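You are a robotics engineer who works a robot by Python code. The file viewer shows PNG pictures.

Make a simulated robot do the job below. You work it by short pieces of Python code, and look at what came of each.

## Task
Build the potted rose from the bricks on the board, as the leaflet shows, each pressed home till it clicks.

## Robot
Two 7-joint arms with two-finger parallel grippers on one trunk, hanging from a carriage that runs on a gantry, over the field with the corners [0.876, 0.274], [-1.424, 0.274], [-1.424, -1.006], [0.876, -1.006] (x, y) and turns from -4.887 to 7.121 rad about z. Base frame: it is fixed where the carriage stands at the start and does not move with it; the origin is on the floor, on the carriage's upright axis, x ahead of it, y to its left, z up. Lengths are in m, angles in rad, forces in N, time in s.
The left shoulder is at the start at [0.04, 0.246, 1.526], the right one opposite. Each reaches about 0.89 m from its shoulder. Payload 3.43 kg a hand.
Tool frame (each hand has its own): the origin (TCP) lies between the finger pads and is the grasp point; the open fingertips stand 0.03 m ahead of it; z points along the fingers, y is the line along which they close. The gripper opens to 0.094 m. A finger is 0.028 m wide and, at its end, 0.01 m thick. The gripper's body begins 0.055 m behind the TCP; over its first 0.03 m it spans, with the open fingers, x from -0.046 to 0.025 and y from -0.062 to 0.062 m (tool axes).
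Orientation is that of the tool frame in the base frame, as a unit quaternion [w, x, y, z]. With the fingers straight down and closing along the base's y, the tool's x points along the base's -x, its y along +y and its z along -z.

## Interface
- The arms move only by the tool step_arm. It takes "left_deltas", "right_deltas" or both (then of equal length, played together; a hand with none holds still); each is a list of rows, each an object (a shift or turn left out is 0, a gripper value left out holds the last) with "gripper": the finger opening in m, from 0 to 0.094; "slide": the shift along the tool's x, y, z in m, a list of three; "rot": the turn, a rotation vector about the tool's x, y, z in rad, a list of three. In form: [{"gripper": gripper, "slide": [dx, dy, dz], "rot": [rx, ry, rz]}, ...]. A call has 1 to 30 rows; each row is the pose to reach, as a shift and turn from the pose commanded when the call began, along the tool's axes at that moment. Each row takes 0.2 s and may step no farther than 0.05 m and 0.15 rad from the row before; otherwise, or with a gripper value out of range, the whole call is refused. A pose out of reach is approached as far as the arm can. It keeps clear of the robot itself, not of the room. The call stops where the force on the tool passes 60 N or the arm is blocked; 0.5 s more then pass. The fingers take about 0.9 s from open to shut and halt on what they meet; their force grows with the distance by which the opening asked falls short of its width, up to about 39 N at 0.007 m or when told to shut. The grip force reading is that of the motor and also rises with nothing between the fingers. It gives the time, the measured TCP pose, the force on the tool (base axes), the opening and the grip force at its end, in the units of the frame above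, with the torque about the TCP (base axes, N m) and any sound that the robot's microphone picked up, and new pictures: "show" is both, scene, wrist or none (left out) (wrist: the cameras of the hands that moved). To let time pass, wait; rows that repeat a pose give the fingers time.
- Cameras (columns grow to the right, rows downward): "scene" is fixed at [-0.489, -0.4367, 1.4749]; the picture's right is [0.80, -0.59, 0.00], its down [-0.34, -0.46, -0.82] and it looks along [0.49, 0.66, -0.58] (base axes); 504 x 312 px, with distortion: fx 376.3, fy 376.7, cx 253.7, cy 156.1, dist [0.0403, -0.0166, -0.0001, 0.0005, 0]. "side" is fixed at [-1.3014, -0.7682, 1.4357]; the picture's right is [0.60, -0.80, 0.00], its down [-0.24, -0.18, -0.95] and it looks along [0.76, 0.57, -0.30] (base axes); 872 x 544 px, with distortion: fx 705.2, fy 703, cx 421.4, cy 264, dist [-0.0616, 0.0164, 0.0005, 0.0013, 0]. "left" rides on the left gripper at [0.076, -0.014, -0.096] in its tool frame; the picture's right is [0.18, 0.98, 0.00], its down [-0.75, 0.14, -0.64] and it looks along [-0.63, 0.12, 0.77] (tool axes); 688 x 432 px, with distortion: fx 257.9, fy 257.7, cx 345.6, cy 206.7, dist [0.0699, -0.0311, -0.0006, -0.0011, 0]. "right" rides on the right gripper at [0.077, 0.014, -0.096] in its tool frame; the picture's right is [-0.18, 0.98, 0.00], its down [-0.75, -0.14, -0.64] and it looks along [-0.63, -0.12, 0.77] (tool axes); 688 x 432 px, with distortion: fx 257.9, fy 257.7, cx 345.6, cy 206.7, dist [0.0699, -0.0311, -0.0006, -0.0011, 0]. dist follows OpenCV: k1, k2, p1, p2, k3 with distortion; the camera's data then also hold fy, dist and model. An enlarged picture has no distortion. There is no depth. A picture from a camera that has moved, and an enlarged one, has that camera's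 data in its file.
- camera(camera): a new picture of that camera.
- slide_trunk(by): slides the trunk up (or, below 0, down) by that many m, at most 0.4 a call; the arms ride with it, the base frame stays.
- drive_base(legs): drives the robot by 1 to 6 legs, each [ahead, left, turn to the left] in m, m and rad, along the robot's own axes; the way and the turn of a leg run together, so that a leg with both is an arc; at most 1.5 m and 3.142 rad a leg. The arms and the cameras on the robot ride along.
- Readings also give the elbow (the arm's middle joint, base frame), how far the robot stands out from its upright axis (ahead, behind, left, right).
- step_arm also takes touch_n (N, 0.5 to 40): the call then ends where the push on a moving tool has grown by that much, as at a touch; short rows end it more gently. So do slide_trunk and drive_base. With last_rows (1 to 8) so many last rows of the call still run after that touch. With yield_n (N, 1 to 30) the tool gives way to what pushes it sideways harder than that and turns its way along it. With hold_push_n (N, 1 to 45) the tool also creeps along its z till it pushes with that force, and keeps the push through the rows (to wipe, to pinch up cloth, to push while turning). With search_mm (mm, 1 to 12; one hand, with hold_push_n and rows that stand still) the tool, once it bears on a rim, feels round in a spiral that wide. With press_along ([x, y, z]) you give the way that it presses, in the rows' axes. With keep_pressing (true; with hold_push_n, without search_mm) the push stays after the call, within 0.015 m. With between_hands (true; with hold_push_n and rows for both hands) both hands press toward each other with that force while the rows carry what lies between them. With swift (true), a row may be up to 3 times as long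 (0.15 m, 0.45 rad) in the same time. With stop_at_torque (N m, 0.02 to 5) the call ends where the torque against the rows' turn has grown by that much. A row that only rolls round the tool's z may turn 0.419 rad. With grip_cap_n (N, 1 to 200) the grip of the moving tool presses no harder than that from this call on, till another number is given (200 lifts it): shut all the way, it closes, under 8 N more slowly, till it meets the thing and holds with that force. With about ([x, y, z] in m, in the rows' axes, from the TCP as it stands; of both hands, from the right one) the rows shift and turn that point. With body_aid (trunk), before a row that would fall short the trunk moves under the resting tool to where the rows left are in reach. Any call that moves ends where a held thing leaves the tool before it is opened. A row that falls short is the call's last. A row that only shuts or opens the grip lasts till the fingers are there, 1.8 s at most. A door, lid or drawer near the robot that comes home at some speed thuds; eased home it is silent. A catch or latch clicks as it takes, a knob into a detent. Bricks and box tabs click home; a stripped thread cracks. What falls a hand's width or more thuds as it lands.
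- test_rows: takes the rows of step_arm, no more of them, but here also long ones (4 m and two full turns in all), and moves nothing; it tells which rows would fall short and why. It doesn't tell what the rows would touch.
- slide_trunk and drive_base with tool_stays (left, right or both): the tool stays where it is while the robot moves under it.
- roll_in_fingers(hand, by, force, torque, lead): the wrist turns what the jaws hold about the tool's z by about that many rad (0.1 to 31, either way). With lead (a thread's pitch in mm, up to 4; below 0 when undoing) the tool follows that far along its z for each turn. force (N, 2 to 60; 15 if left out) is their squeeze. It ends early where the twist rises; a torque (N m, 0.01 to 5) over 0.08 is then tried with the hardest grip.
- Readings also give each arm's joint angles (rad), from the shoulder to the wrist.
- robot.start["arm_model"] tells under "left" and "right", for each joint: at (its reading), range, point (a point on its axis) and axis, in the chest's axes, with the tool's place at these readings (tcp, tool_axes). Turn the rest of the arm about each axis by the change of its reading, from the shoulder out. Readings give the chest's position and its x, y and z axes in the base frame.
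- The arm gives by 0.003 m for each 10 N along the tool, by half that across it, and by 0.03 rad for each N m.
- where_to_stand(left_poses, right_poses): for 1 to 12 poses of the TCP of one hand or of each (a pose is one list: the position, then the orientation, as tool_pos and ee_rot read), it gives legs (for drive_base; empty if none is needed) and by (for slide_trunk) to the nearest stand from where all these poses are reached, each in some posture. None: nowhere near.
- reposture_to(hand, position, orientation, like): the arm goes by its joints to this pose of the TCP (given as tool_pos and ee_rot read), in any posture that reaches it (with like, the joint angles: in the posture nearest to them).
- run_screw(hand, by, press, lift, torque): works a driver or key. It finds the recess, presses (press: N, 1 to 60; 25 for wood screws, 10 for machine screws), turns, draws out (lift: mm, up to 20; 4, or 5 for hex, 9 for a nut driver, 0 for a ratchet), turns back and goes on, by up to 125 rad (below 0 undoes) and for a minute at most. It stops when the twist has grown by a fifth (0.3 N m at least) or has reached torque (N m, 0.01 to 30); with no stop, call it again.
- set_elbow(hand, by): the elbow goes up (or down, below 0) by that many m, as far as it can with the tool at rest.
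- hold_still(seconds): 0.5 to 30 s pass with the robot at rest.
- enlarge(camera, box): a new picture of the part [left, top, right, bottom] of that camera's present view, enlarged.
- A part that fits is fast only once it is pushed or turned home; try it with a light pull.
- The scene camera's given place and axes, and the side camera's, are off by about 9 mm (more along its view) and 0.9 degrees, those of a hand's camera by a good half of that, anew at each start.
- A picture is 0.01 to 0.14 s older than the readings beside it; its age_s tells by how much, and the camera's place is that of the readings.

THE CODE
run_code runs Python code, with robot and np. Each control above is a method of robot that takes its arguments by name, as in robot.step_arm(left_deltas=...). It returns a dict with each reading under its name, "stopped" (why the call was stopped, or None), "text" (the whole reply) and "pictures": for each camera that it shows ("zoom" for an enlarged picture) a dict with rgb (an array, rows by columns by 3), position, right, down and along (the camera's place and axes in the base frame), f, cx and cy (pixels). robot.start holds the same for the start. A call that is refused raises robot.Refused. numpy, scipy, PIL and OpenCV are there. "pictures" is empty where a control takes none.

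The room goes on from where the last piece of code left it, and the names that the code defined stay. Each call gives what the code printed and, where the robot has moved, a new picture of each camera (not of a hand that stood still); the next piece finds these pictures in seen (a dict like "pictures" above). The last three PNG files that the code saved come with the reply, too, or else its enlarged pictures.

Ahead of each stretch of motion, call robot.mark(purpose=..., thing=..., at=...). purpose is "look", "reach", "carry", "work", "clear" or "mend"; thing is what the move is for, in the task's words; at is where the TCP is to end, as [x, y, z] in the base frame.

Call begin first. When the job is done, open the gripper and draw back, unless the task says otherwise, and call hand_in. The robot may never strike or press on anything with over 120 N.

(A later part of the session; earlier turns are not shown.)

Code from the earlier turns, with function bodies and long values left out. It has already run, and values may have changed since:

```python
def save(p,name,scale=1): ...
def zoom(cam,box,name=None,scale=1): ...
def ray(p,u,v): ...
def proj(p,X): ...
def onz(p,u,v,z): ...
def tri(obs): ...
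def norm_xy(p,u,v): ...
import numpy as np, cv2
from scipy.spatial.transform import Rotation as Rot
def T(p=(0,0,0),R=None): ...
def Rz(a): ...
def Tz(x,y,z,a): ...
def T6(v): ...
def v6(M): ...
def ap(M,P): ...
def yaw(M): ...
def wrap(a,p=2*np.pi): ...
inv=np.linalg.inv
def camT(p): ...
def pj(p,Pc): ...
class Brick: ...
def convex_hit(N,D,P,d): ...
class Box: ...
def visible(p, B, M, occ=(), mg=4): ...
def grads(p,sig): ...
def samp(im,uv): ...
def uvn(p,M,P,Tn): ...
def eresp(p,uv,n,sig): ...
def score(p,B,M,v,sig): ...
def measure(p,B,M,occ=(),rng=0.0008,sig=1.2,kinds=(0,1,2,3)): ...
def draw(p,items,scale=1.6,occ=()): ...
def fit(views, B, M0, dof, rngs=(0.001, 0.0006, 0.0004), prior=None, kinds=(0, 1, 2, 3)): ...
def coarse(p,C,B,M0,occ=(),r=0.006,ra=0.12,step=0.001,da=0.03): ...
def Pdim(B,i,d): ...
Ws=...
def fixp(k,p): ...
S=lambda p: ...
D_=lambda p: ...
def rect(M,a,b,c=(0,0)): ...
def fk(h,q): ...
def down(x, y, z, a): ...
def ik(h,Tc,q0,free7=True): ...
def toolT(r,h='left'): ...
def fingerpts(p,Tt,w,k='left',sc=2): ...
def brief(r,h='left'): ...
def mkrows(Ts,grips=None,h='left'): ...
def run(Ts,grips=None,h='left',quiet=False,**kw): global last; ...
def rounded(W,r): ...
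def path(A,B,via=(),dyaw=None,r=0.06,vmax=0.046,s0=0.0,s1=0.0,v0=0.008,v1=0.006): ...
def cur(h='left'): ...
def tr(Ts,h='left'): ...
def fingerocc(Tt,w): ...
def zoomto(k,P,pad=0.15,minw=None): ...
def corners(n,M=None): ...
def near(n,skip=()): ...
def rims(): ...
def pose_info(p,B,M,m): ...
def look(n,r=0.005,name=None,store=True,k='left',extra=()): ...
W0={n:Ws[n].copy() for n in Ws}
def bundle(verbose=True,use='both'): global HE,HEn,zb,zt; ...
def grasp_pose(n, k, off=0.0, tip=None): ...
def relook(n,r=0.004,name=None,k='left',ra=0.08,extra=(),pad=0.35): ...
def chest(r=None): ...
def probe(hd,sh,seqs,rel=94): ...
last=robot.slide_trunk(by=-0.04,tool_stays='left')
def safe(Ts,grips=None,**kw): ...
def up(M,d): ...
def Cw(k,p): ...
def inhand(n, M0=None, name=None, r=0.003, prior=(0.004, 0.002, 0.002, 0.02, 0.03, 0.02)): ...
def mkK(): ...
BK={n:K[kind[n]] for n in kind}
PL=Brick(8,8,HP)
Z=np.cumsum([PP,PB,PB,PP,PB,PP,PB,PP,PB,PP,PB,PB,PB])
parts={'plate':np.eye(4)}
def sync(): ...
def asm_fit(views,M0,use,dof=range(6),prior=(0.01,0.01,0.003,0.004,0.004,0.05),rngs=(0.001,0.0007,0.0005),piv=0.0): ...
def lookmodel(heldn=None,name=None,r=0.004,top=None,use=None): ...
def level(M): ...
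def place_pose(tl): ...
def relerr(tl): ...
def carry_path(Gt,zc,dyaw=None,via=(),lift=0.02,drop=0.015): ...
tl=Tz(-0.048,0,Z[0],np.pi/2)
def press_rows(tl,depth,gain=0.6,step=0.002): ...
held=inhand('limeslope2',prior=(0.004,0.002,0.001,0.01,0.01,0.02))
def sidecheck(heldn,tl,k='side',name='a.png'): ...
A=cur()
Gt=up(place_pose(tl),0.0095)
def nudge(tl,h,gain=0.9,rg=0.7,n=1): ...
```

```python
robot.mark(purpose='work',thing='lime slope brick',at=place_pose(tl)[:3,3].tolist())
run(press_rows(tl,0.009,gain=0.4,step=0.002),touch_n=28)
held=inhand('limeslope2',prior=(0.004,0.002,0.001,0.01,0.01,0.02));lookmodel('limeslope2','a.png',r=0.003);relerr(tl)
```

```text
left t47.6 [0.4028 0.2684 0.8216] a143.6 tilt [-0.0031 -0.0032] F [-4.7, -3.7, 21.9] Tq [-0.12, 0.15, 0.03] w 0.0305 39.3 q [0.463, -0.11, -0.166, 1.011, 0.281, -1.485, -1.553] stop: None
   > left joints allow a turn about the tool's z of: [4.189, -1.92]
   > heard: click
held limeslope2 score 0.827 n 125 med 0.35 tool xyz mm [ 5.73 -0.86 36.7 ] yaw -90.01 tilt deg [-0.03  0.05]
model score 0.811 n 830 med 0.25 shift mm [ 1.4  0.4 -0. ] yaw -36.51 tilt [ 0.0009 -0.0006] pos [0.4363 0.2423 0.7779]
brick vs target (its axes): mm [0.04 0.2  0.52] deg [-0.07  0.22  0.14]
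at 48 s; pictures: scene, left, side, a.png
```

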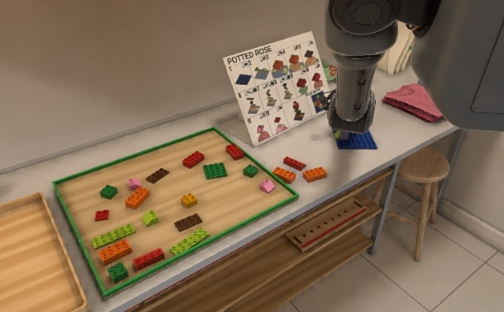

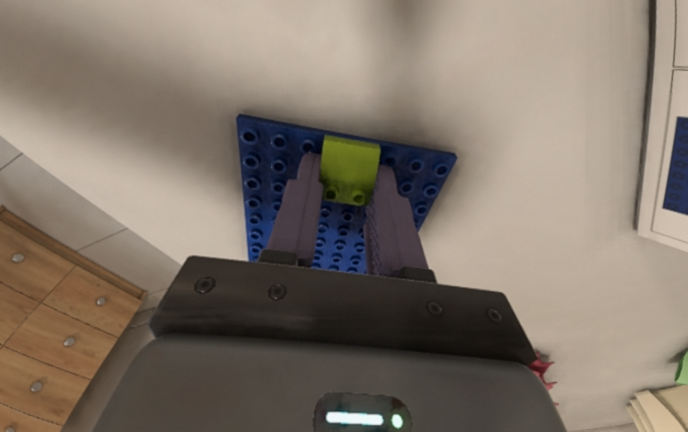

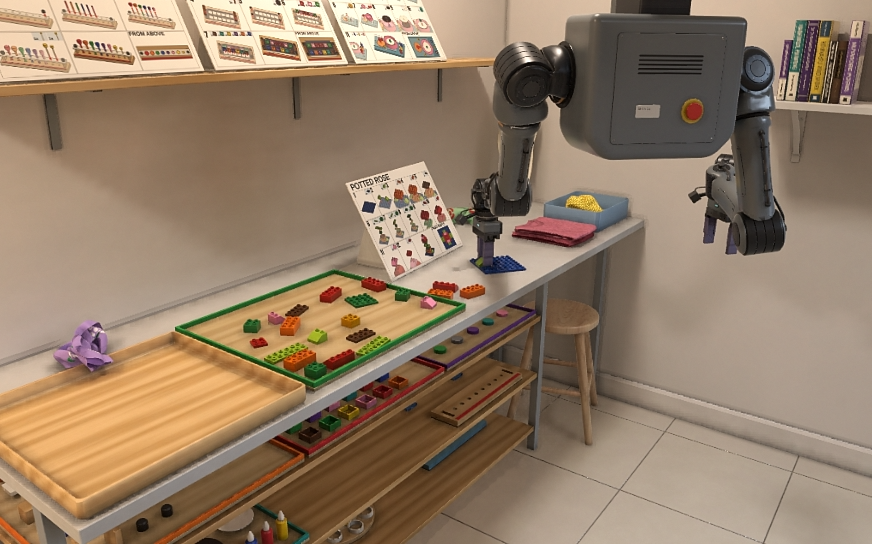

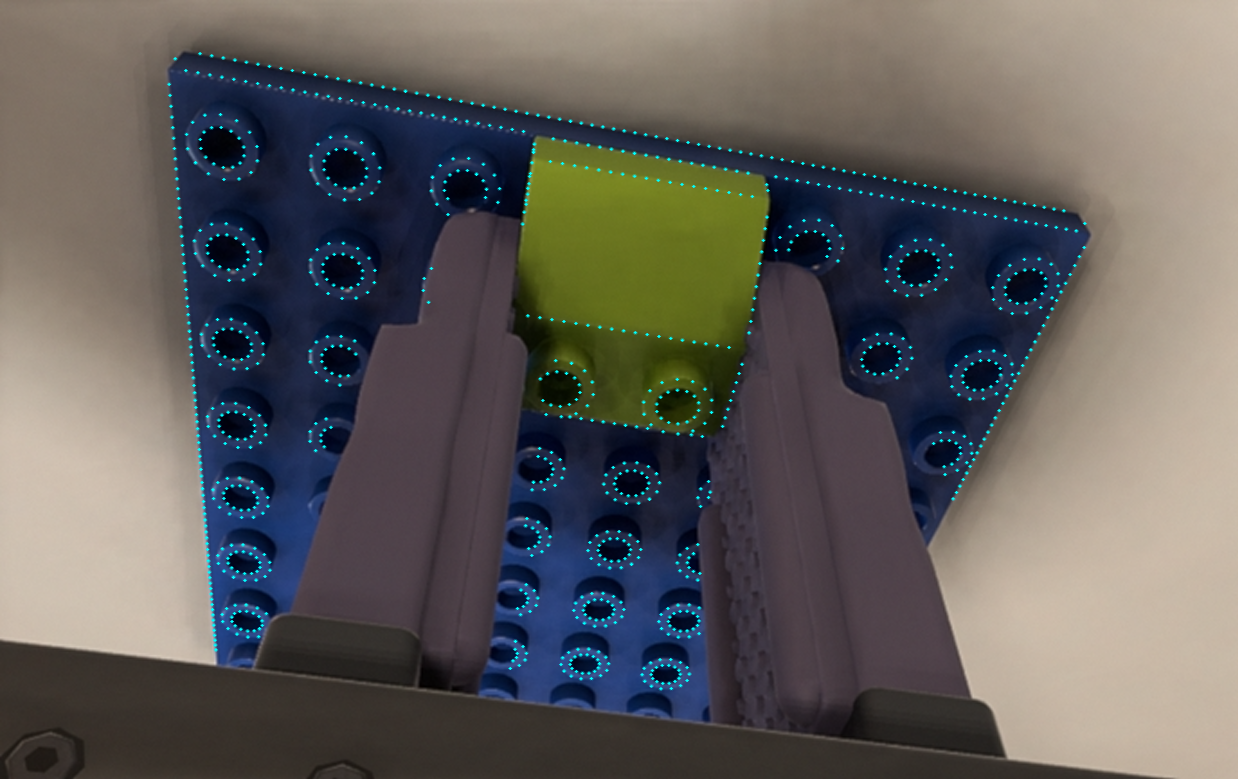

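```python
lib6=r'''
LOG=[]
def mkrows(Ts,grips=None,h='left'):
    I=inv(cmd if (h=='left' and cmd is not None) else toolT(last,h));rows=[]
    for i,M in enumerate(Ts):
        d=v6(I@M);row={'slide':[float(x) for x in d[:3]],'rot':[float(x) for x in d[3:]]}
        if grips is not None and grips[i] is not None: row['gripper']=float(grips[i])
        rows.append(row)
    return rows
def run(Ts,grips=None,h='left',quiet=False,**kw):
    # cmd: my running copy of the left hand's commanded pose
    global last,cmd
    n=len(Ts);parts_=1 if n<=30 else (n+29)//30;k=-(-n//parts_)
    for i in range(0,n,k):
        last=robot.step_arm(**{h+'_deltas':mkrows(Ts[i:i+k],None if grips is None else grips[i:i+k],h)},**kw)
        short='out of reach' in last['text']
        if h=='left':
            cmd=cur() if (last['stopped'] or short or 'hold_push_n' in kw) else Ts[i:i+k][-1]
            e=cur()[:3,3]-cmd[:3,3];LOG.append((cmd,cur(),last['left_joint angles'],last['left_wrist_force']))
        if last['stopped'] or short: break
    if not quiet or last['stopped']:
        brief(last,h)
        if h=='left': print('   meas-cmd mm',np.round(e*1e3,1),'deg',np.round(np.degrees(Rot.from_matrix(cur()[:3,:3]@cmd[:3,:3].T).as_rotvec()),2))
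    return last
def brief(r,h='left'):
    t=toolT(r,h);print(h,'t%.1f'%r['time'],np.round(t[:3,3],4),'a%.1f'%np.degrees(yaw(t)),'F',r[h+'_wrist_force'],'Tq',r[h+'_ft_torque'],'w',r[h+'_grip_width'],r[h+'_gripper_force'],'q',np.round(r[h+'_joint angles'],2),'STOP' if r['stopped'] else '')
    known=('time','left_','right_','trunk travel','robot x','stands out','chest ','left joints allow','right joints allow')
    for l in r['text'].split('\n'):
        if l.strip() and not l.startswith(known): print('   >',l[:230])
def carry_path(Gt,zc,dyaw=None,via=(),lift=0.02,drop=0.015,A=None):
    A=cmd if A is None else A;a=A[:3,3].copy();b=Gt[:3,3].copy();a[2]=max(zc[0],a[2]);b[2]=max(zc[1],b[2])
    return path(A,Gt,[a,*via,b],dyaw=dyaw,s0=lift,s1=drop)
def release(n,tl,w,thing):
    global heldn
    A=cur();B=cmd.copy();B[2,3]=A[2,3]-0.0005
    robot.mark(purpose='clear',thing=thing,at=B[:3,3].tolist())
    mid=B.copy();mid[2,3]=(B[2,3]+cmd[2,3])/2
    run([mid,B,B],[None,None,w])
    parts[n]=tl;sync()
def thin(Ts,n): return Ts if len(Ts)<=n else [Ts[i] for i in np.linspace(0,len(Ts)-1,n).round().astype(int)]
def turn_to(A,B,target_deg): 
    # yaw change from A to B that is nearest to target_deg
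    t=np.radians(target_deg);return t+wrap(yaw(B)-yaw(A)-t)
def reach(n,k,w,thing,off=0.0,tip=None,zc=(0.89,0.885),turn=0,hover=0.03,via=()):
    G=grasp_pose(n,k,off,tip);H=up(G,hover+(0.004 if BK[n].h>0.01 else 0))
    P=carry_path(H,zc,turn_to(cmd,H,turn),via,lift=0.03,drop=0.005)
    t=tr(thin(P,28)+[G]);print('reach rows',len(P),'turn',round(np.degrees(turn_to(cmd,H,turn))),t)
    if not t.startswith('every'): raise RuntimeError('plan')
    robot.mark(purpose='reach',thing=thing,at=G[:3,3].tolist())
    run(P,[None if i<4 else w for i in range(len(P))])
    M,sc=relook(n,0.005,'a.png',pad=1.0)
    if sc<0.6: raise RuntimeError('brick not where expected')
    Ws[n]=M
def grab(n,k,off=0.0,tip=None,side=0.0):
    global held
    G=grasp_pose(n,k,off,tip)@T((0,side,0))
    d=cur()[:3,3]-cmd[:3,3];G=T(-d*0.5)@G
    safe(path(cmd,G,[up(G,0.02)[:3,3]]),touch_n=6)
    if last['stopped']: raise RuntimeError('touched')
    M,sc=relook(n,0.003,pad=1.0)
    if sc<0.55: raise RuntimeError('brick not between the fingers')
    held=inv(cur())@M;print('before closing: brick in tool mm',np.round(held[:3,3]*1e3,1))
    run([cmd],[0.0])
    F=np.diag([1,-1,-1,1.]);held[1,3]=-0.0008
    held=inhand(n,prior=HPRI)
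HPRI=(0.004,0.002,0.001,0.01,0.01,0.02)
def carry(n,tl,thing,h=0.010,zc=(0.89,0.89),turn=0,shift=(0,0),via=(),top=None):
    global held
    Ws['plate']=level(Ws['plate']);sync()
    Gt=Ws['plate']@T((shift[0],shift[1],h))@tl@inv(held)
    P=carry_path(Gt,zc,turn_to(cmd,Gt,turn),via,drop=0.02)
    t=tr(thin(P,29)+[up(place_pose(tl),-0.01)]);print('carry rows',len(P),'turn',round(np.degrees(turn_to(cmd,Gt,turn))),t)
    if not t.startswith('every'): raise RuntimeError('plan')
    robot.mark(purpose='carry',thing=thing,at=place_pose(tl)[:3,3].tolist())
    run(P);Ws.pop(n,None)
    held=inhand(n,name='b.png',prior=HPRI);sc=lookmodel(n,'c.png',r=0.005,top=top);return relerr(tl)
def relerr(tl):
    # in the plate's axes
    d=inv(Ws['plate'])@cur()@held;v=np.r_[d[:3,3]-tl[:3,3],Rot.from_matrix(d[:3,:3]@tl[:3,:3].T).as_rotvec()]
    print('brick vs seat (plate axes): mm',np.round(v[:3]*1e3,2),'deg',np.round(np.degrees(v[3:]),2));return v
def corrected(tl,h,gain=0.8,rg=0.6,shift=(0,0)):
    # new commanded pose: the measured error is taken out of the commanded one
    W=Ws['plate'];Bm=cur()@held;Bt=W@T((shift[0],shift[1],h))@tl
    dp=W[:3,:3].T@(Bt[:3,3]-Bm[:3,3]);dp[:2]*=gain
    dr=Rot.from_matrix(Bt[:3,:3]@Bm[:3,:3].T).as_rotvec()*np.array([rg,rg,0.9])
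    Bc=cmd@held;return T(Bc[:3,3]+W[:3,:3]@dp,Rot.from_rotvec(dr).as_matrix()@Bc[:3,:3])@inv(held)
def align(n,tl,h=0.0062,gain=0.8,rg=0.6,shift=(0,0),top=None,**kw):
    B=corrected(tl,h,gain,rg,shift)
    if cmd[2,3]-B[2,3]>0.008: P=path(cmd,B,[B[:3,3]+[0,0,(cmd[2,3]-B[2,3])*0.8]],v0=0.004,v1=0.003)
    else: P=[cmd@T6(v6(inv(cmd)@B)*f) for f in (0.5,1)]
    run(P,**kw);lookmodel(n,'c.png',r=0.002,top=top);return relerr(tl)
def press(n,tl,thing,depth=0.009,gain=0.5,rg=0.3,force=32,top=None):
    global held
    h=(inv(Ws['plate'])@cur()@held)[2,3]-tl[2,3];B=corrected(tl,h,gain,rg);nz=np.array([0,0,1.])
    N=int(np.ceil((h+depth)/0.0025));P=[T(-nz*(h+depth)*(i+1)/N)@B for i in range(N)]
    if h<0.007: P=[T(-nz*0.0005)@B]+P
    robot.mark(purpose='work',thing=thing,at=place_pose(tl)[:3,3].tolist())
    run(P,touch_n=force);ck='click' in last['text']
    held=inhand(n,prior=HPRI);lookmodel(n,'c.png',r=0.003,top=top);v=relerr(tl)
    return ck,v
'''
open('lib6.py','w').write(lib6)
cmd=up(cur(),-0.0085);exec(lib6)
release('limeslope2',tl,0.042,'lime slope brick')
cmd=cur()
reach('limeslope1',1,0.044,'lime slope brick',off=-0.003)
```

```text
left t48.7 [0.4017 0.2665 0.8206] a143.6 F [0.0, 0.1, -0.6] Tq [0.0, 0.0, -0.01] w 0.0424 0.0 q [ 0.46 -0.11 -0.17  1.02  0.28 -1.49 -1.55] 
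   meas-cmd mm [-1.1 -1.9 -0.5] deg [0. 0. 0.]
reach rows 20 turn 34 every row is in reach
left t53.2 [-0.2851  0.2731  0.8568] a177.1 F [-0.2, -0.2, 0.5] Tq [-0.03, -0.01, 0.01] w 0.0445 0.1 q [-0.01  0.12  1.31  1.6   0.35 -1.71 -2.54] 
   meas-cmd mm [-0.7 -0.1  0.1] deg [ 0.46 -0.01 -0.03]
limeslope1 left score 0.788 n 155 med 0.47 shift mm [ 0.5 -1.4] deg 0.72
at 53 s; pictures: scene, left, side, a.png
```

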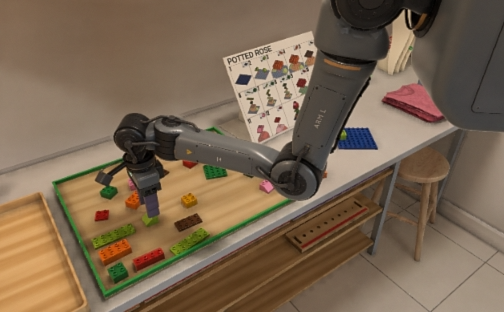

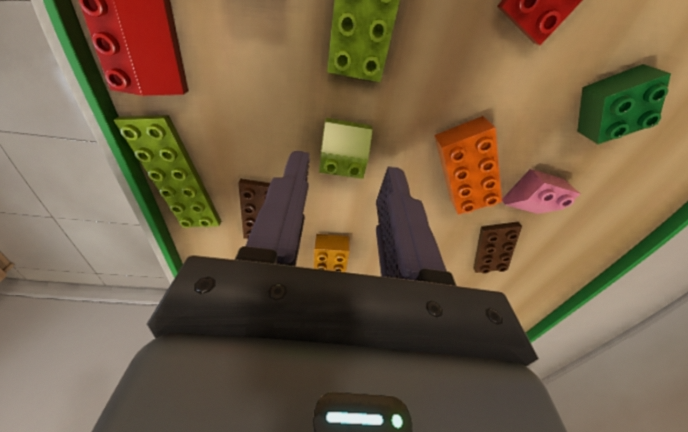

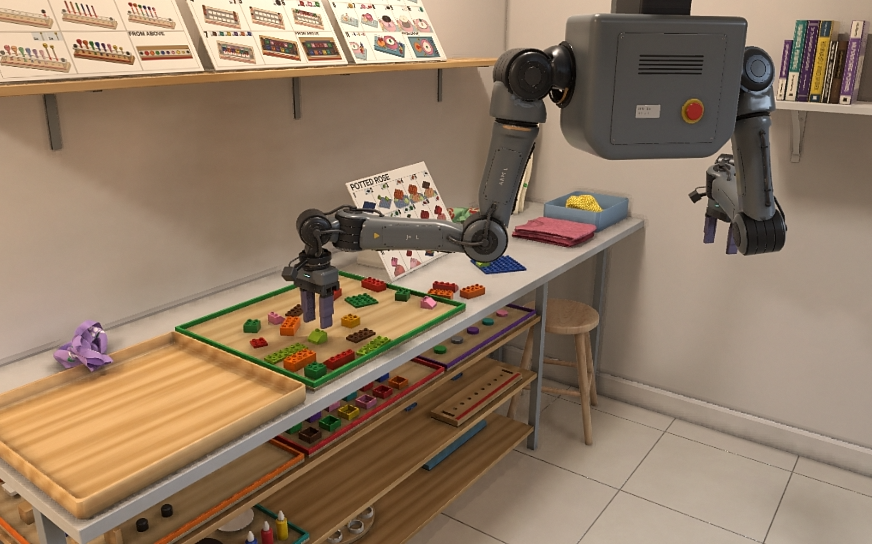

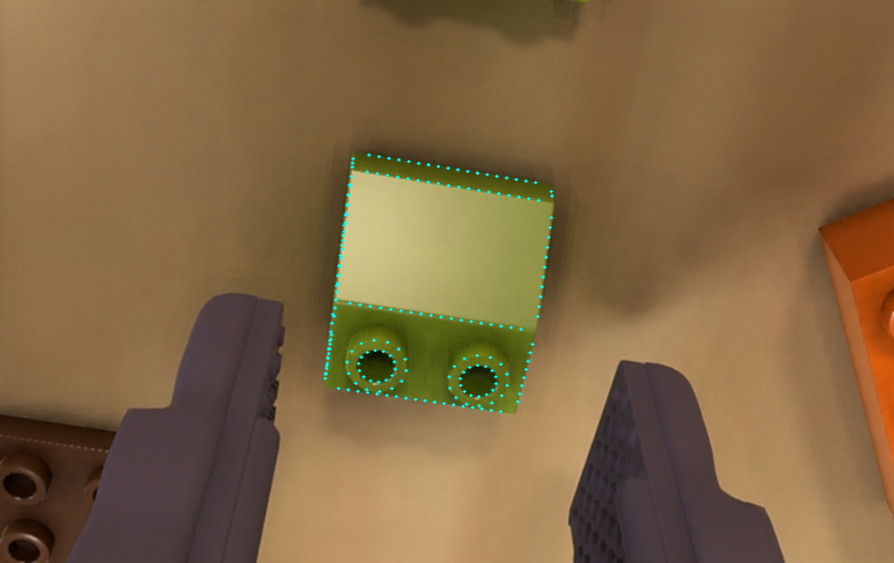

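```python
for n in('orange2','brown2','pink1','green2'): look(n,0.004)
look('limeplate2',0.004);zlp=zoomto('left',corners('limeplate2'),pad=0.5);save(zlp,'a.png',1.8);zlpC=Cw('left',None);Mlp=relook('limeplate2')[0]
grab('limeslope1',1,off=-0.002)
tl=Tz(0.048,0,Z[0],-np.pi/2)
carry('limeslope1',tl,'lime slope brick',turn=146)
```

```text
orange2 score 0.847 n 354 med 0.24 shift mm [ 0.3 -1.   0.6] rot deg [ 0.08  0.02 -0.15]
brown2 score 0.831 n 332 med 0.24 shift mm [-0.6 -2.3  1.3] rot deg [0.09 0.35 0.04]
pink1 score 0.767 n 168 med 0.31 shift mm [ 0.3 -1.2  0.6] rot deg [-0.12  0.2  -0.26]
green2 score 0.834 n 204 med 0.24 shift mm [ 0.4 -0.5  0.6] rot deg [ 0.03  0.31 -0.21]
limeplate2 score 0.911 n 465 med 0.25 shift mm [-0.3 -1.6  0.9] rot deg [-0.48  0.26 -0.02]
limeplate2 left score 0.908 n 454 med 0.27 shift mm [ 0.4 -2.1] deg 0.16
left t54.9 [-0.2838  0.2727  0.8218] a177.6 F [0.1, -0.4, -0.7] Tq [0.02, 0.01, -0.02] w 0.0445 0.1 q [ 0.02  0.11  1.34  1.51  0.33 -1.61 -2.55] 
   meas-cmd mm [ 0.7  0.8 -0.9] deg [ 0.46  0.11 -0.29]
limeslope1 left score 0.836 n 156 med 0.37 shift mm [-0.1  0. ] deg 0.03
before closing: brick in tool mm [ 3.  -1.2 37.1]
left t55.7 [-0.2838  0.2727  0.8218] a177.6 F [-0.4, 0.6, 1.4] Tq [-0.01, -0.02, -0.02] w 0.0305 39.4 q [ 0.02  0.11  1.34  1.51  0.33 -1.61 -2.55] 
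   meas-cmd mm [ 0.7  0.8 -0.9] deg [ 0.46  0.11 -0.29]
held limeslope1 score 0.855 n 126 med 0.38 tool xyz mm [ 3.3  -0.69 36.85] yaw -89.81 tilt deg [ 0.2  -0.91]
carry rows 25 turn 145 left hand would fall short: row 11, 12, 13, 14, 15, 16, 17, 18, 19, 20, 21, 22, 23, 24, 25, 26 (row 11: the arm would meet the robot's body; short by 0.02 m and 0.07 rad; another posture of the arm reaches the last pose; with body_aid the robot looks for a place from which the rows are in reach)
Traceback (most recent call last):
  File "code43", line 6, in <module>
    carry('limeslope1',tl,'lime slope brick',turn=146)
    ~~~~~^^^^^^^^^^^^^^^^^^^^^^^^^^^^^^^^^^^^^^^^^^^^^
RuntimeError: plan
at 56 s; pictures: scene, left, side, a.png
```

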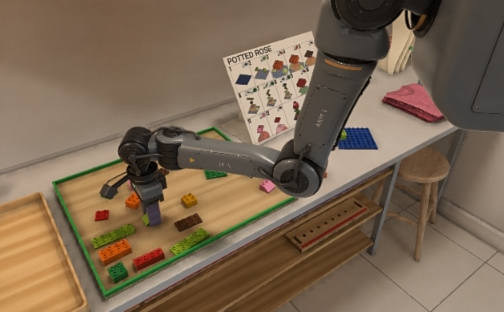

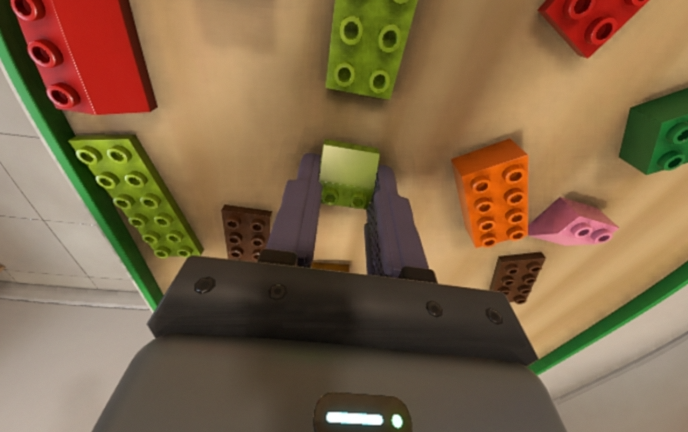

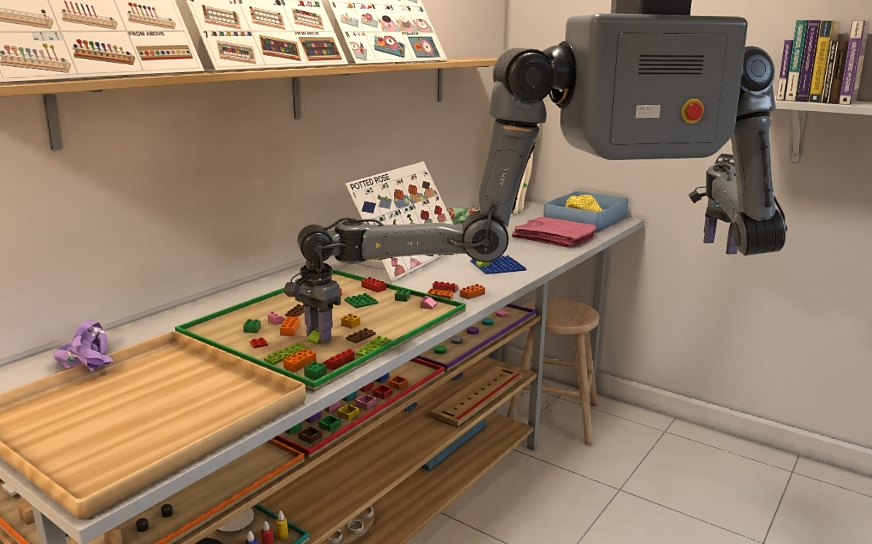

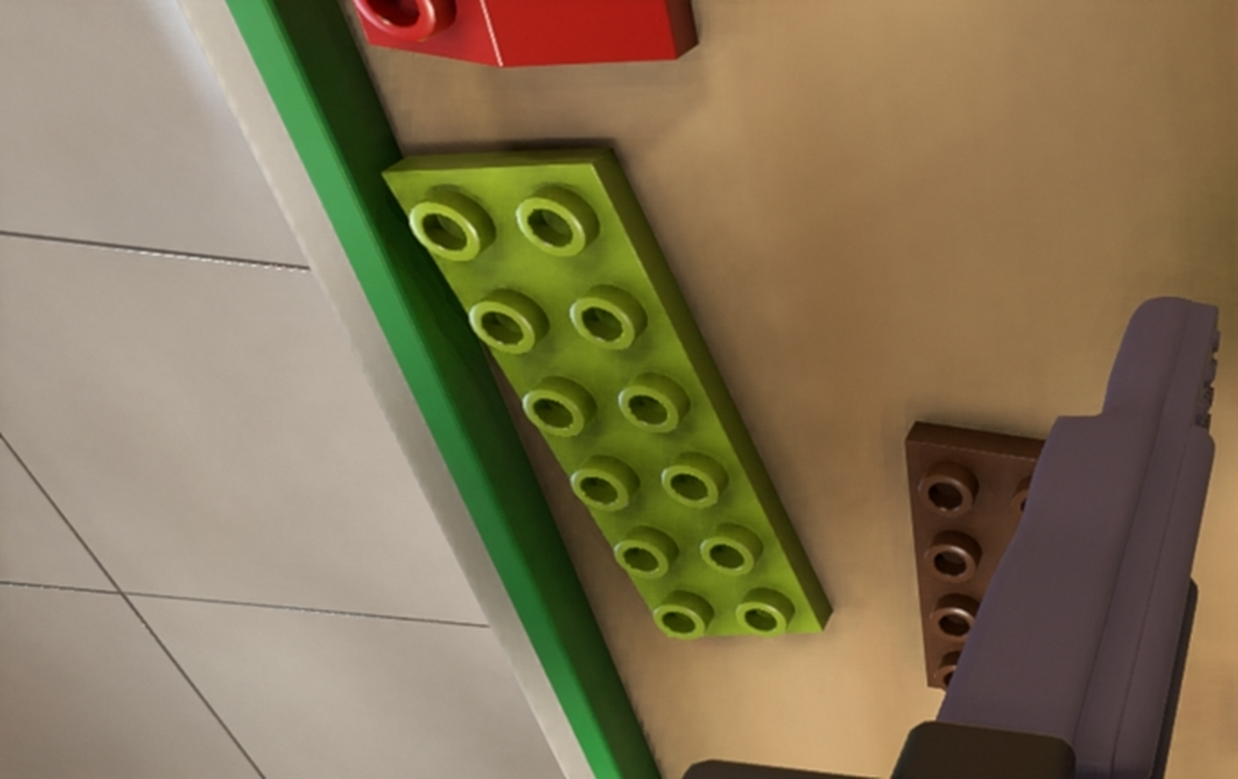

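```python
lib7=r'''
def plan(Gt,zc,dyaw,tail,via=(),lift=0.02,drop=0.02,A=None,head=(),verbose=True):
    A=cmd if A is None else A;opts=[]
    for dz in (0,-0.025):
        a=A[:3,3].copy();b=Gt[:3,3].copy();a[2]=max(zc[0]+dz,a[2]);b[2]=max(zc[1]+(dz if zc[1]<0.9 else 0),b[2])
        L=np.linalg.norm(a-b);bows=[list(via)]
        if not via and min(a[0],b[0])<-0.1 and max(a[0],b[0])>0.3:
            f=(0.03-a[0])/(b[0]-a[0]);m=a+(b-a)*f
            if m[1]<0.34: bows.append([np.array([0.03,0.37,m[2]])])
        for vi,v in enumerate(bows):
            for f0,f1 in ((0,0),(0.25,0),(0.45,0),(0.6,0),(0,0.25),(0,0.45),(0,0.6),(0.75,0),(0,0.75)):
                P=path(A,Gt,[a,*v,b],dyaw=dyaw,s0=lift+f0*L,s1=drop+f1*L,r=0.06 if not vi else 0.12)
                opts.append((len(P)+(2 if dz else 0)+0.5*vi+(3 if len(P)>30 else 0)+f0+f1,P,(dz,vi,f0,f1)))
    opts.sort(key=lambda o:o[0]);first=None
    for c,P,tag in opts:
        t=tr(list(head)+thin(P,30-len(tail)-len(head))+list(tail));first=first or t
        if t.startswith('every'):
            if verbose: print('plan rows',len(P),'turn',round(np.degrees(dyaw)),tag)
            return P
    raise RuntimeError('no plan: '+first)
def reach(n,k,w,thing,off=0.0,tip=None,zc=(0.89,0.885),turn=0,hover=0.03,via=()):
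    G=grasp_pose(n,k,off,tip);H=up(G,hover+(0.004 if BK[n].h>0.01 else 0))
    P=plan(H,zc,turn_to(cmd,H,turn),[G],via,lift=0.03,drop=0.005)
    robot.mark(purpose='reach',thing=thing,at=G[:3,3].tolist())
    run(P,[None if i<4 else w for i in range(len(P))])
    M,sc=relook(n,0.005,'a.png',pad=1.0)
    if sc<0.6: raise RuntimeError('brick not where expected')
    Ws[n]=M
def carry(n,tl,thing,h=0.010,zc=(0.89,0.89),turn=0,shift=(0,0),via=(),top=None):
    global held
    Ws['plate']=level(Ws['plate']);sync()
    Gt=Ws['plate']@T((shift[0],shift[1],h))@tl@inv(held)
    P=plan(Gt,zc,turn_to(cmd,Gt,turn),[up(place_pose(tl),-0.01)],via)
    robot.mark(purpose='carry',thing=thing,at=place_pose(tl)[:3,3].tolist())
    run(P);Ws.pop(n,None)
    held=inhand(n,prior=HPRI);sc=lookmodel(n,'c.png',r=0.005,top=top);return relerr(tl)
'''
open('lib7.py','w').write(lib7);exec(lib7)
carry('limeslope1',tl,'lime slope brick',turn=146)
```

```text
plan rows 24 turn 145 (-0.025, 0, 0, 0)
left t61.8 [0.4734 0.214  0.8302] a-36.7 F [0.7, -0.8, 0.5] Tq [0.01, 0.01, -0.02] w 0.0305 38.9 q [ 0.59 -0.27 -0.25  0.78  0.57 -1.4   1.46] 
   meas-cmd mm [ 1.1 -0.9 -1. ] deg [ 0.37 -0.01 -0.03]
held limeslope1 score 0.872 n 122 med 0.42 tool xyz mm [ 3.75 -0.93 36.17] yaw -90.05 tilt deg [ 0.74 -0.78]
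model score 0.753 n 795 med 0.25 shift mm [-2.2  2.6  0.1] yaw -36.42 tilt [-0.0039 -0.0014] pos [0.4341 0.2448 0.7781]
brick vs seat (plate axes): mm [ 4.99 -0.45  9.38] deg [ 0.66  0.47 -0.37]
at 62 s; pictures: scene, left, side, c.png
```

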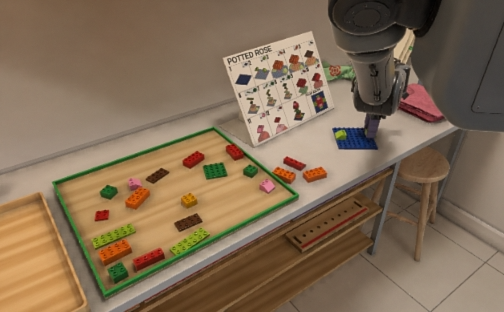

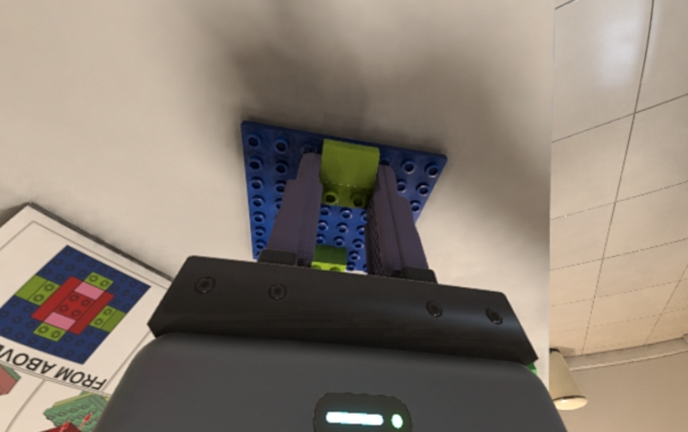

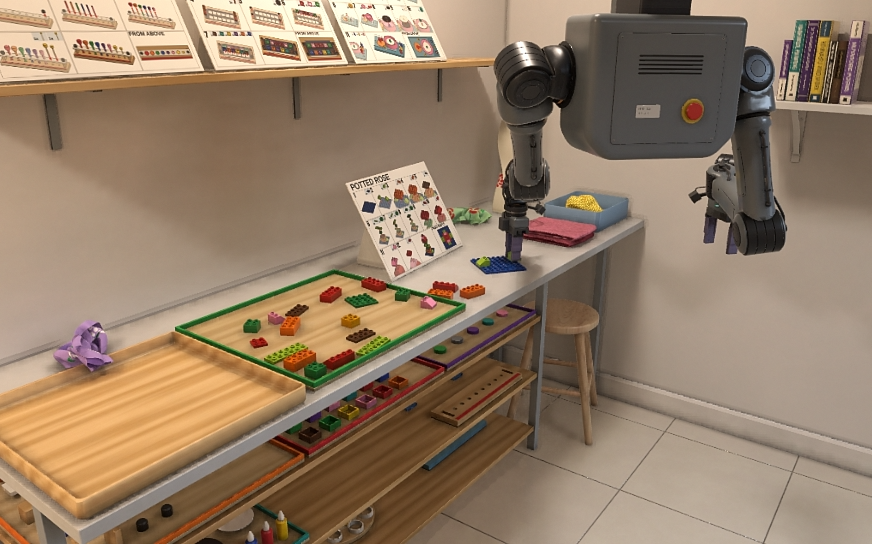

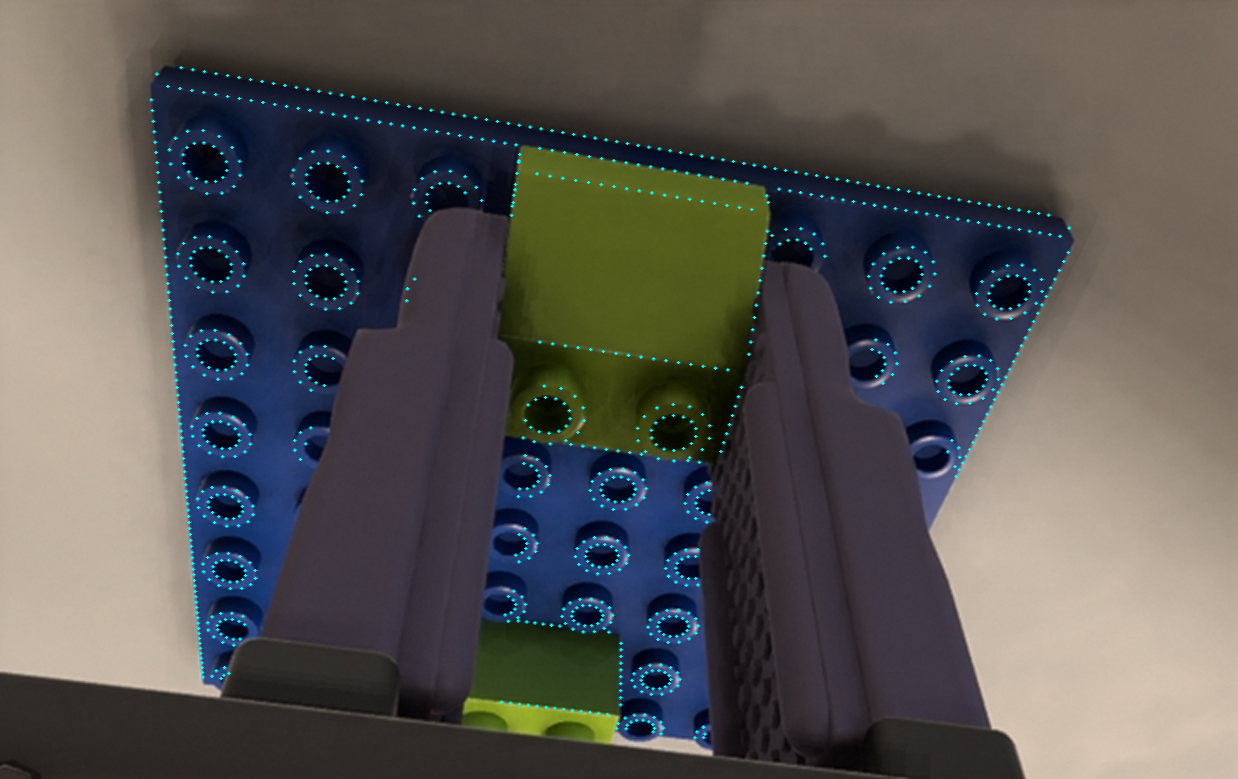

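```python
Wside=relook('plate',0.005,k='side',ra=0.02)[0];print('plate by side camera',Wside[:3,3])
v=align('limeslope1',tl,gain=0.9)
if np.linalg.norm(v[:2])<0.0012:
    print(press('limeslope1',tl,'lime slope brick')[0])
```

```text
plate side score 0.791 n 1505 med 0.48 shift mm [ 2.  -4.7] deg -0.04
plate by side camera [0.43615916 0.24012027 0.77806581]
left t62.7 [0.4692 0.2174 0.8274] a-36.5 F [-0.2, -0.4, -0.2] Tq [0.0, -0.01, 0.0] w 0.0305 38.8 q [ 0.58 -0.26 -0.23  0.78  0.56 -1.4   1.45] 
   meas-cmd mm [ 0.2 -0.8 -0.6] deg [ 0.28  0.05 -0.1 ]
model score 0.794 n 844 med 0.25 shift mm [-0.  0. -0.] yaw -36.5 tilt [-0.0019 -0.0001] pos [0.4341 0.2448 0.778 ]
brick vs seat (plate axes): mm [-0.22 -0.48  6.66] deg [ 0.28  0.14 -0.03]
left t64.6 [0.4732 0.2202 0.8206] a-36.7 F [-2.6, -3.7, 19.5] Tq [-0.33, -0.05, -0.03] w 0.0305 38.9 q [ 0.61 -0.27 -0.2   0.73  0.53 -1.36  1.46] 
   > heard: click
   meas-cmd mm [4.  1.8 8.2] deg [ 0.01 -0.33 -0.37]
held limeslope1 score 0.821 n 121 med 0.6 tool xyz mm [ 3.67 -0.92 36.21] yaw -90.03 tilt deg [ 0.69 -0.71]
model score 0.608 n 559 med 0.73 shift mm [ 4.1  1.  -0.1] yaw -35.78 tilt [-0.0069 -0.0048] pos [0.4382 0.2459 0.7779]
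brick vs seat (plate axes): mm [-1.13  0.23 -0.11] deg [-0.24 -0.22 -0.99]
True
at 65 s; pictures: scene, left, side, c.png
```

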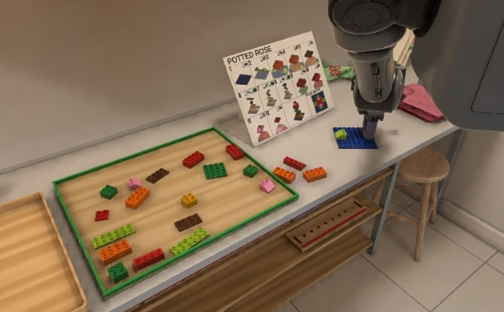

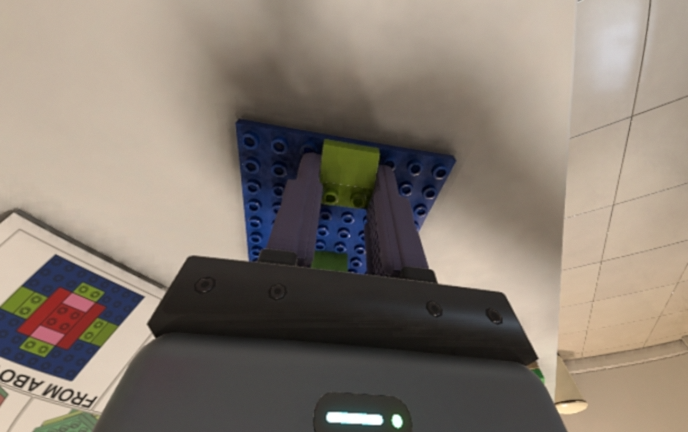

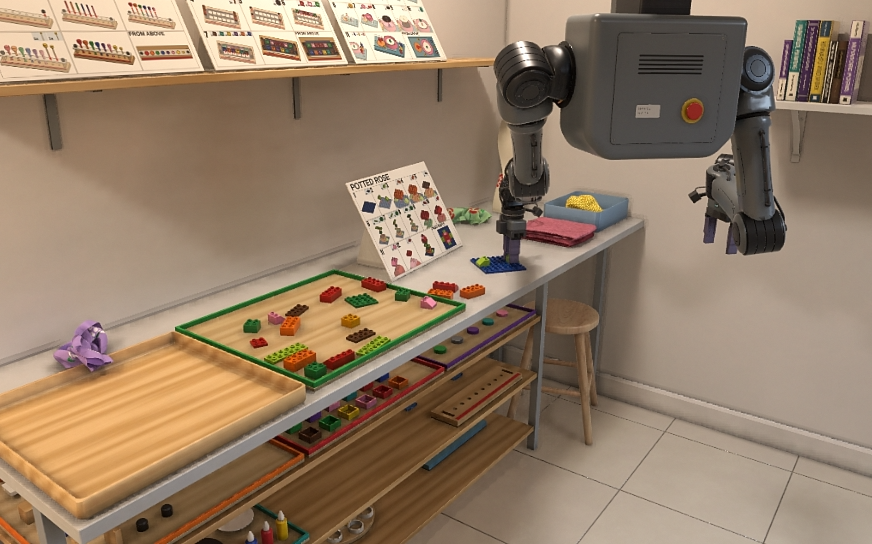

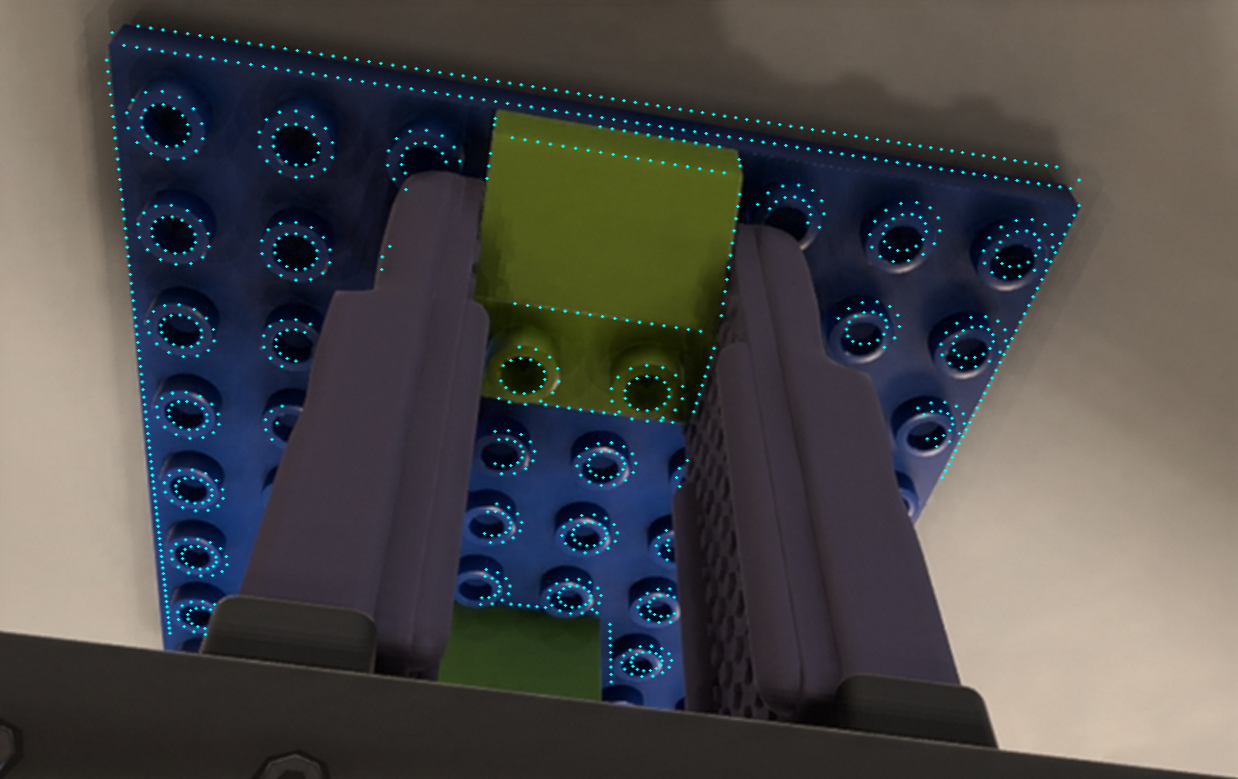

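```python
lookmodel('limeslope1',r=0.006);relerr(tl)
release('limeslope1',tl,0.044,'lime slope brick')
lookmodel(r=0.006)
_Cw=Cw;bundle();Cw=_Cw
for n in W0:
    if n in Ws and n not in parts: Ws[n]=W0[n].copy()
lookmodel(r=0.006)
```

```text
model score 0.779 n 757 med 0.25 shift mm [-0.5  1.4 -0.2] yaw -36.67 tilt [-0.0018  0.0006] pos [0.4377 0.2472 0.7778]
brick vs seat (plate axes): mm [0.11 0.14 0.11] deg [ 0.18 -0.28 -0.09]
left t65.7 [0.4701 0.2203 0.8212] a-36.5 F [0.7, 1.0, 1.9] Tq [0.05, -0.02, 0.0] w 0.0437 0.5 q [ 0.6  -0.27 -0.21  0.75  0.55 -1.37  1.46] 
   meas-cmd mm [0.9 1.9 1.1] deg [ 0.3  -0.18 -0.12]
model score 0.769 n 915 med 0.26 shift mm [-0.4  2.5  0.5] yaw -34.82 tilt [-0.0039  0.0029] pos [0.4373 0.2498 0.7782]
rms 0.7 HE [  87.    -15.16 -101.09] d [  1.   -5.  -10.9   0.5  -5.1  -5.8] sd [0.48 0.56 0.99 0.78 1.06 1.01] zt,zb 0.7781 0.7861 1.03
view res (tool, cam) mm/mrad
[[-0.   0.1 -0.5  0.   0.6  0.9  0.3 -0.6  0.3 -0.2  0.2  0.4]
 [-0.4 -0.  -0.4  0.4  0.  -0.1 -0.   0.3  0.2 -0.   0.7  0.1]
 [-0.1  0.5 -0.1 -0.1 -0.4 -0.4 -0.1  1.   0.2 -0.7  0.3 -0.3]
 [ 0.3 -0.7 -0.2 -0.2 -0.4  0.2 -0.2 -0.  -0.8 -0.2 -0.2  0.2]
 [ 0.1 -0.2  0.7  0.5  1.6 -0.7 -0.1 -0.9 -0.1  0.4 -2.7  0.7]
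 [ 0.4  0.2  0.3 -0.4 -2.1 -0.   0.5 -0.   0.2  0.9  1.1 -1.1]]
fingers [ 4.9  1.5  4.6  3.9 -3.5  0.  -3.8  2.2]
model score 0.752 n 977 med 0.27 shift mm [ 1.4 -1.9  0.6] yaw -34.64 tilt [-0.004   0.0025] pos [0.4387 0.2479 0.7788]
at 66 s; pictures: scene, left, side, 247_zoom.png, 249_zoom.png, 250_zoom.png
```

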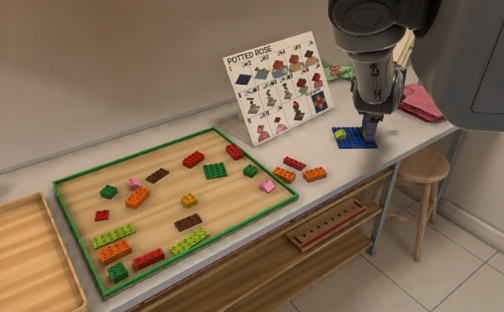

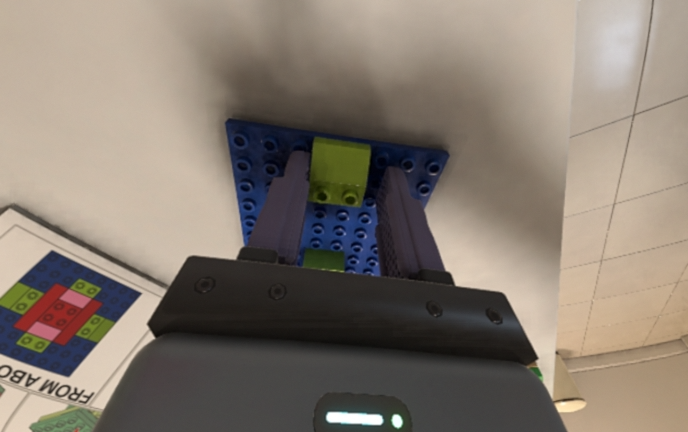

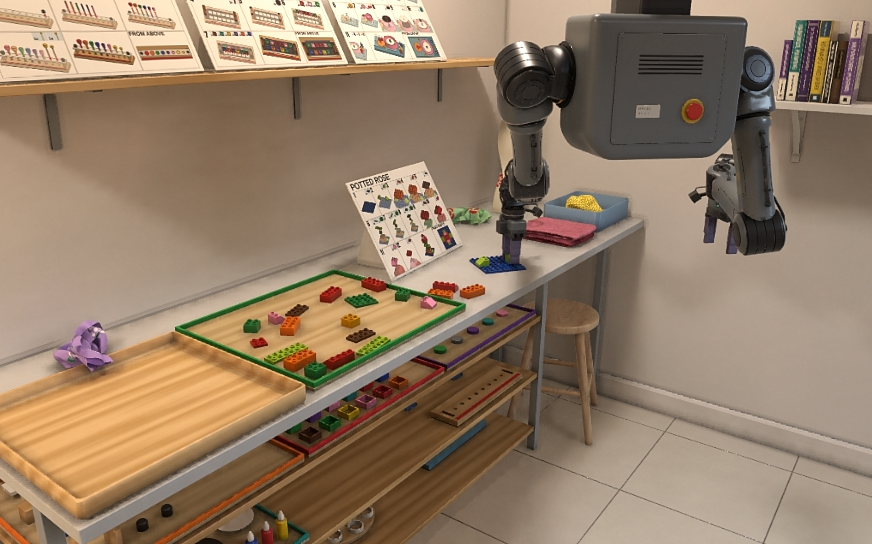

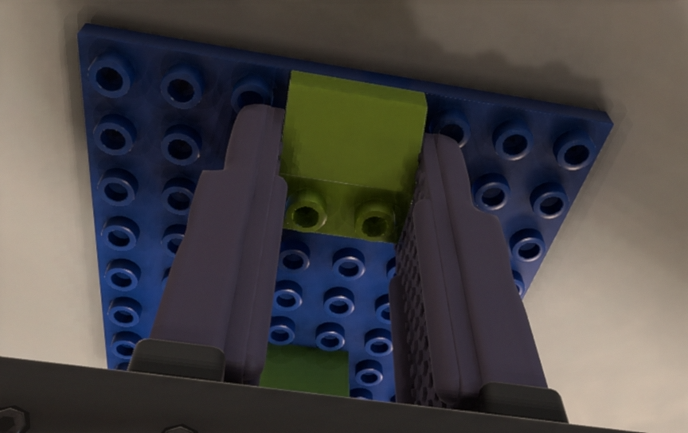

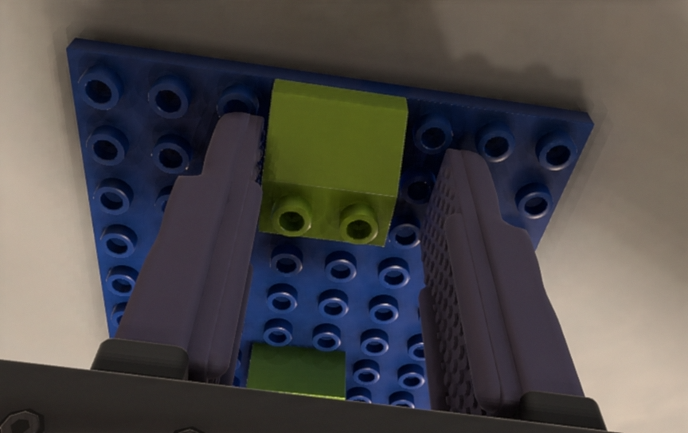

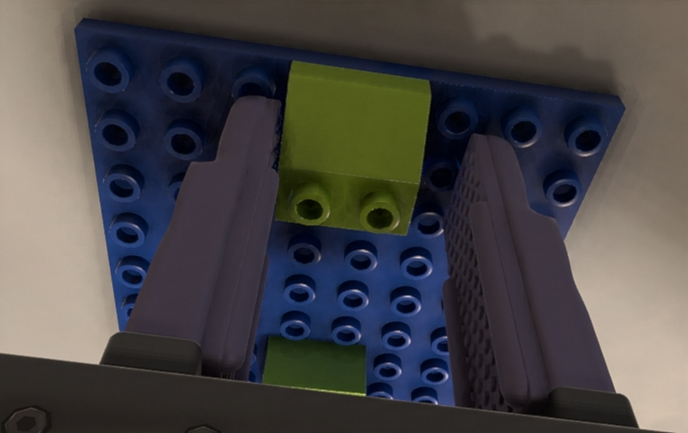

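```python
def grasp_pose(n,k,off=0.0,tip=None):
    M=Ws[n];a=yaw(M)+k*np.pi/2
    if tip is None: tip=0.009 if BK[n].h>0.01 else 0.001
    return down(M[0,3]+off*np.cos(a),M[1,3]+off*np.sin(a),M[2,3]+tip+0.03,a)
reach('orange4',0,0.044,'orange brick',zc=(0.88,0.875))
look('orange3',0.004);look('redslope2',0.004)
print(relook('plate',0.008,k='side',ra=0.04)[0][:3,3])
grab('orange4',0)
```

```text
plan rows 11 turn 25 (0, 0, 0, 0)
left t68.4 [0.1775 0.1674 0.8535] a-11.7 F [-0.5, 0.6, 1.2] Tq [-0.04, 0.01, 0.02] w 0.0437 0.1 q [-0.16  0.25 -0.36  1.91  1.03 -1.77  1.48] 
   meas-cmd mm [-1.9  0.   2.4] deg [0.48 0.18 0.03]
orange4 left score 0.761 n 365 med 0.48 shift mm [-1.1  1.6] deg -0.27
orange3 score 0.874 n 115 med 0.28 shift mm [-1.   1.9  1.1] rot deg [-0.45  0.49 -0.43]
redslope2 score 0.773 n 278 med 0.3 shift mm [-0.3  1.6  1.5] rot deg [ 0.11  0.13 -0.2 ]
plate side score 0.582 n 870 med 0.49 shift mm [-2.1 -2.6] deg -0.81
[0.43657484 0.24527638 0.77883861]
left t70.2 [0.1777 0.1677 0.815 ] a-12.2 F [-0.3, 0.1, -0.3] Tq [-0.04, -0.05, -0.03] w 0.0437 0.0 q [-0.17  0.1  -0.25  1.8   1.01 -1.63  1.34] 
   meas-cmd mm [-1.5 -1.2 -0.9] deg [ 0.34 -0.04 -0.17]
orange4 left score 0.811 n 353 med 0.25 shift mm [ 1.1 -1.6] deg 0.13
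before closing: brick in tool mm [ 1.7  0.3 36.9]
left t71.1 [0.1777 0.1677 0.8149] a-12.2 F [-0.8, 0.4, 0.3] Tq [-0.01, 0.04, 0.01] w 0.0304 39.0 q [-0.17  0.1  -0.25  1.8   1.01 -1.63  1.34] 
   meas-cmd mm [-1.5 -1.2 -1. ] deg [ 0.34 -0.04 -0.17]
held orange4 score 0.84 n 290 med 0.27 tool xyz mm [ 1.57 -0.18 37.28] yaw -0.12 tilt deg [-0.12 -0.24]
at 71 s; pictures: scene, left, side, a.png
```

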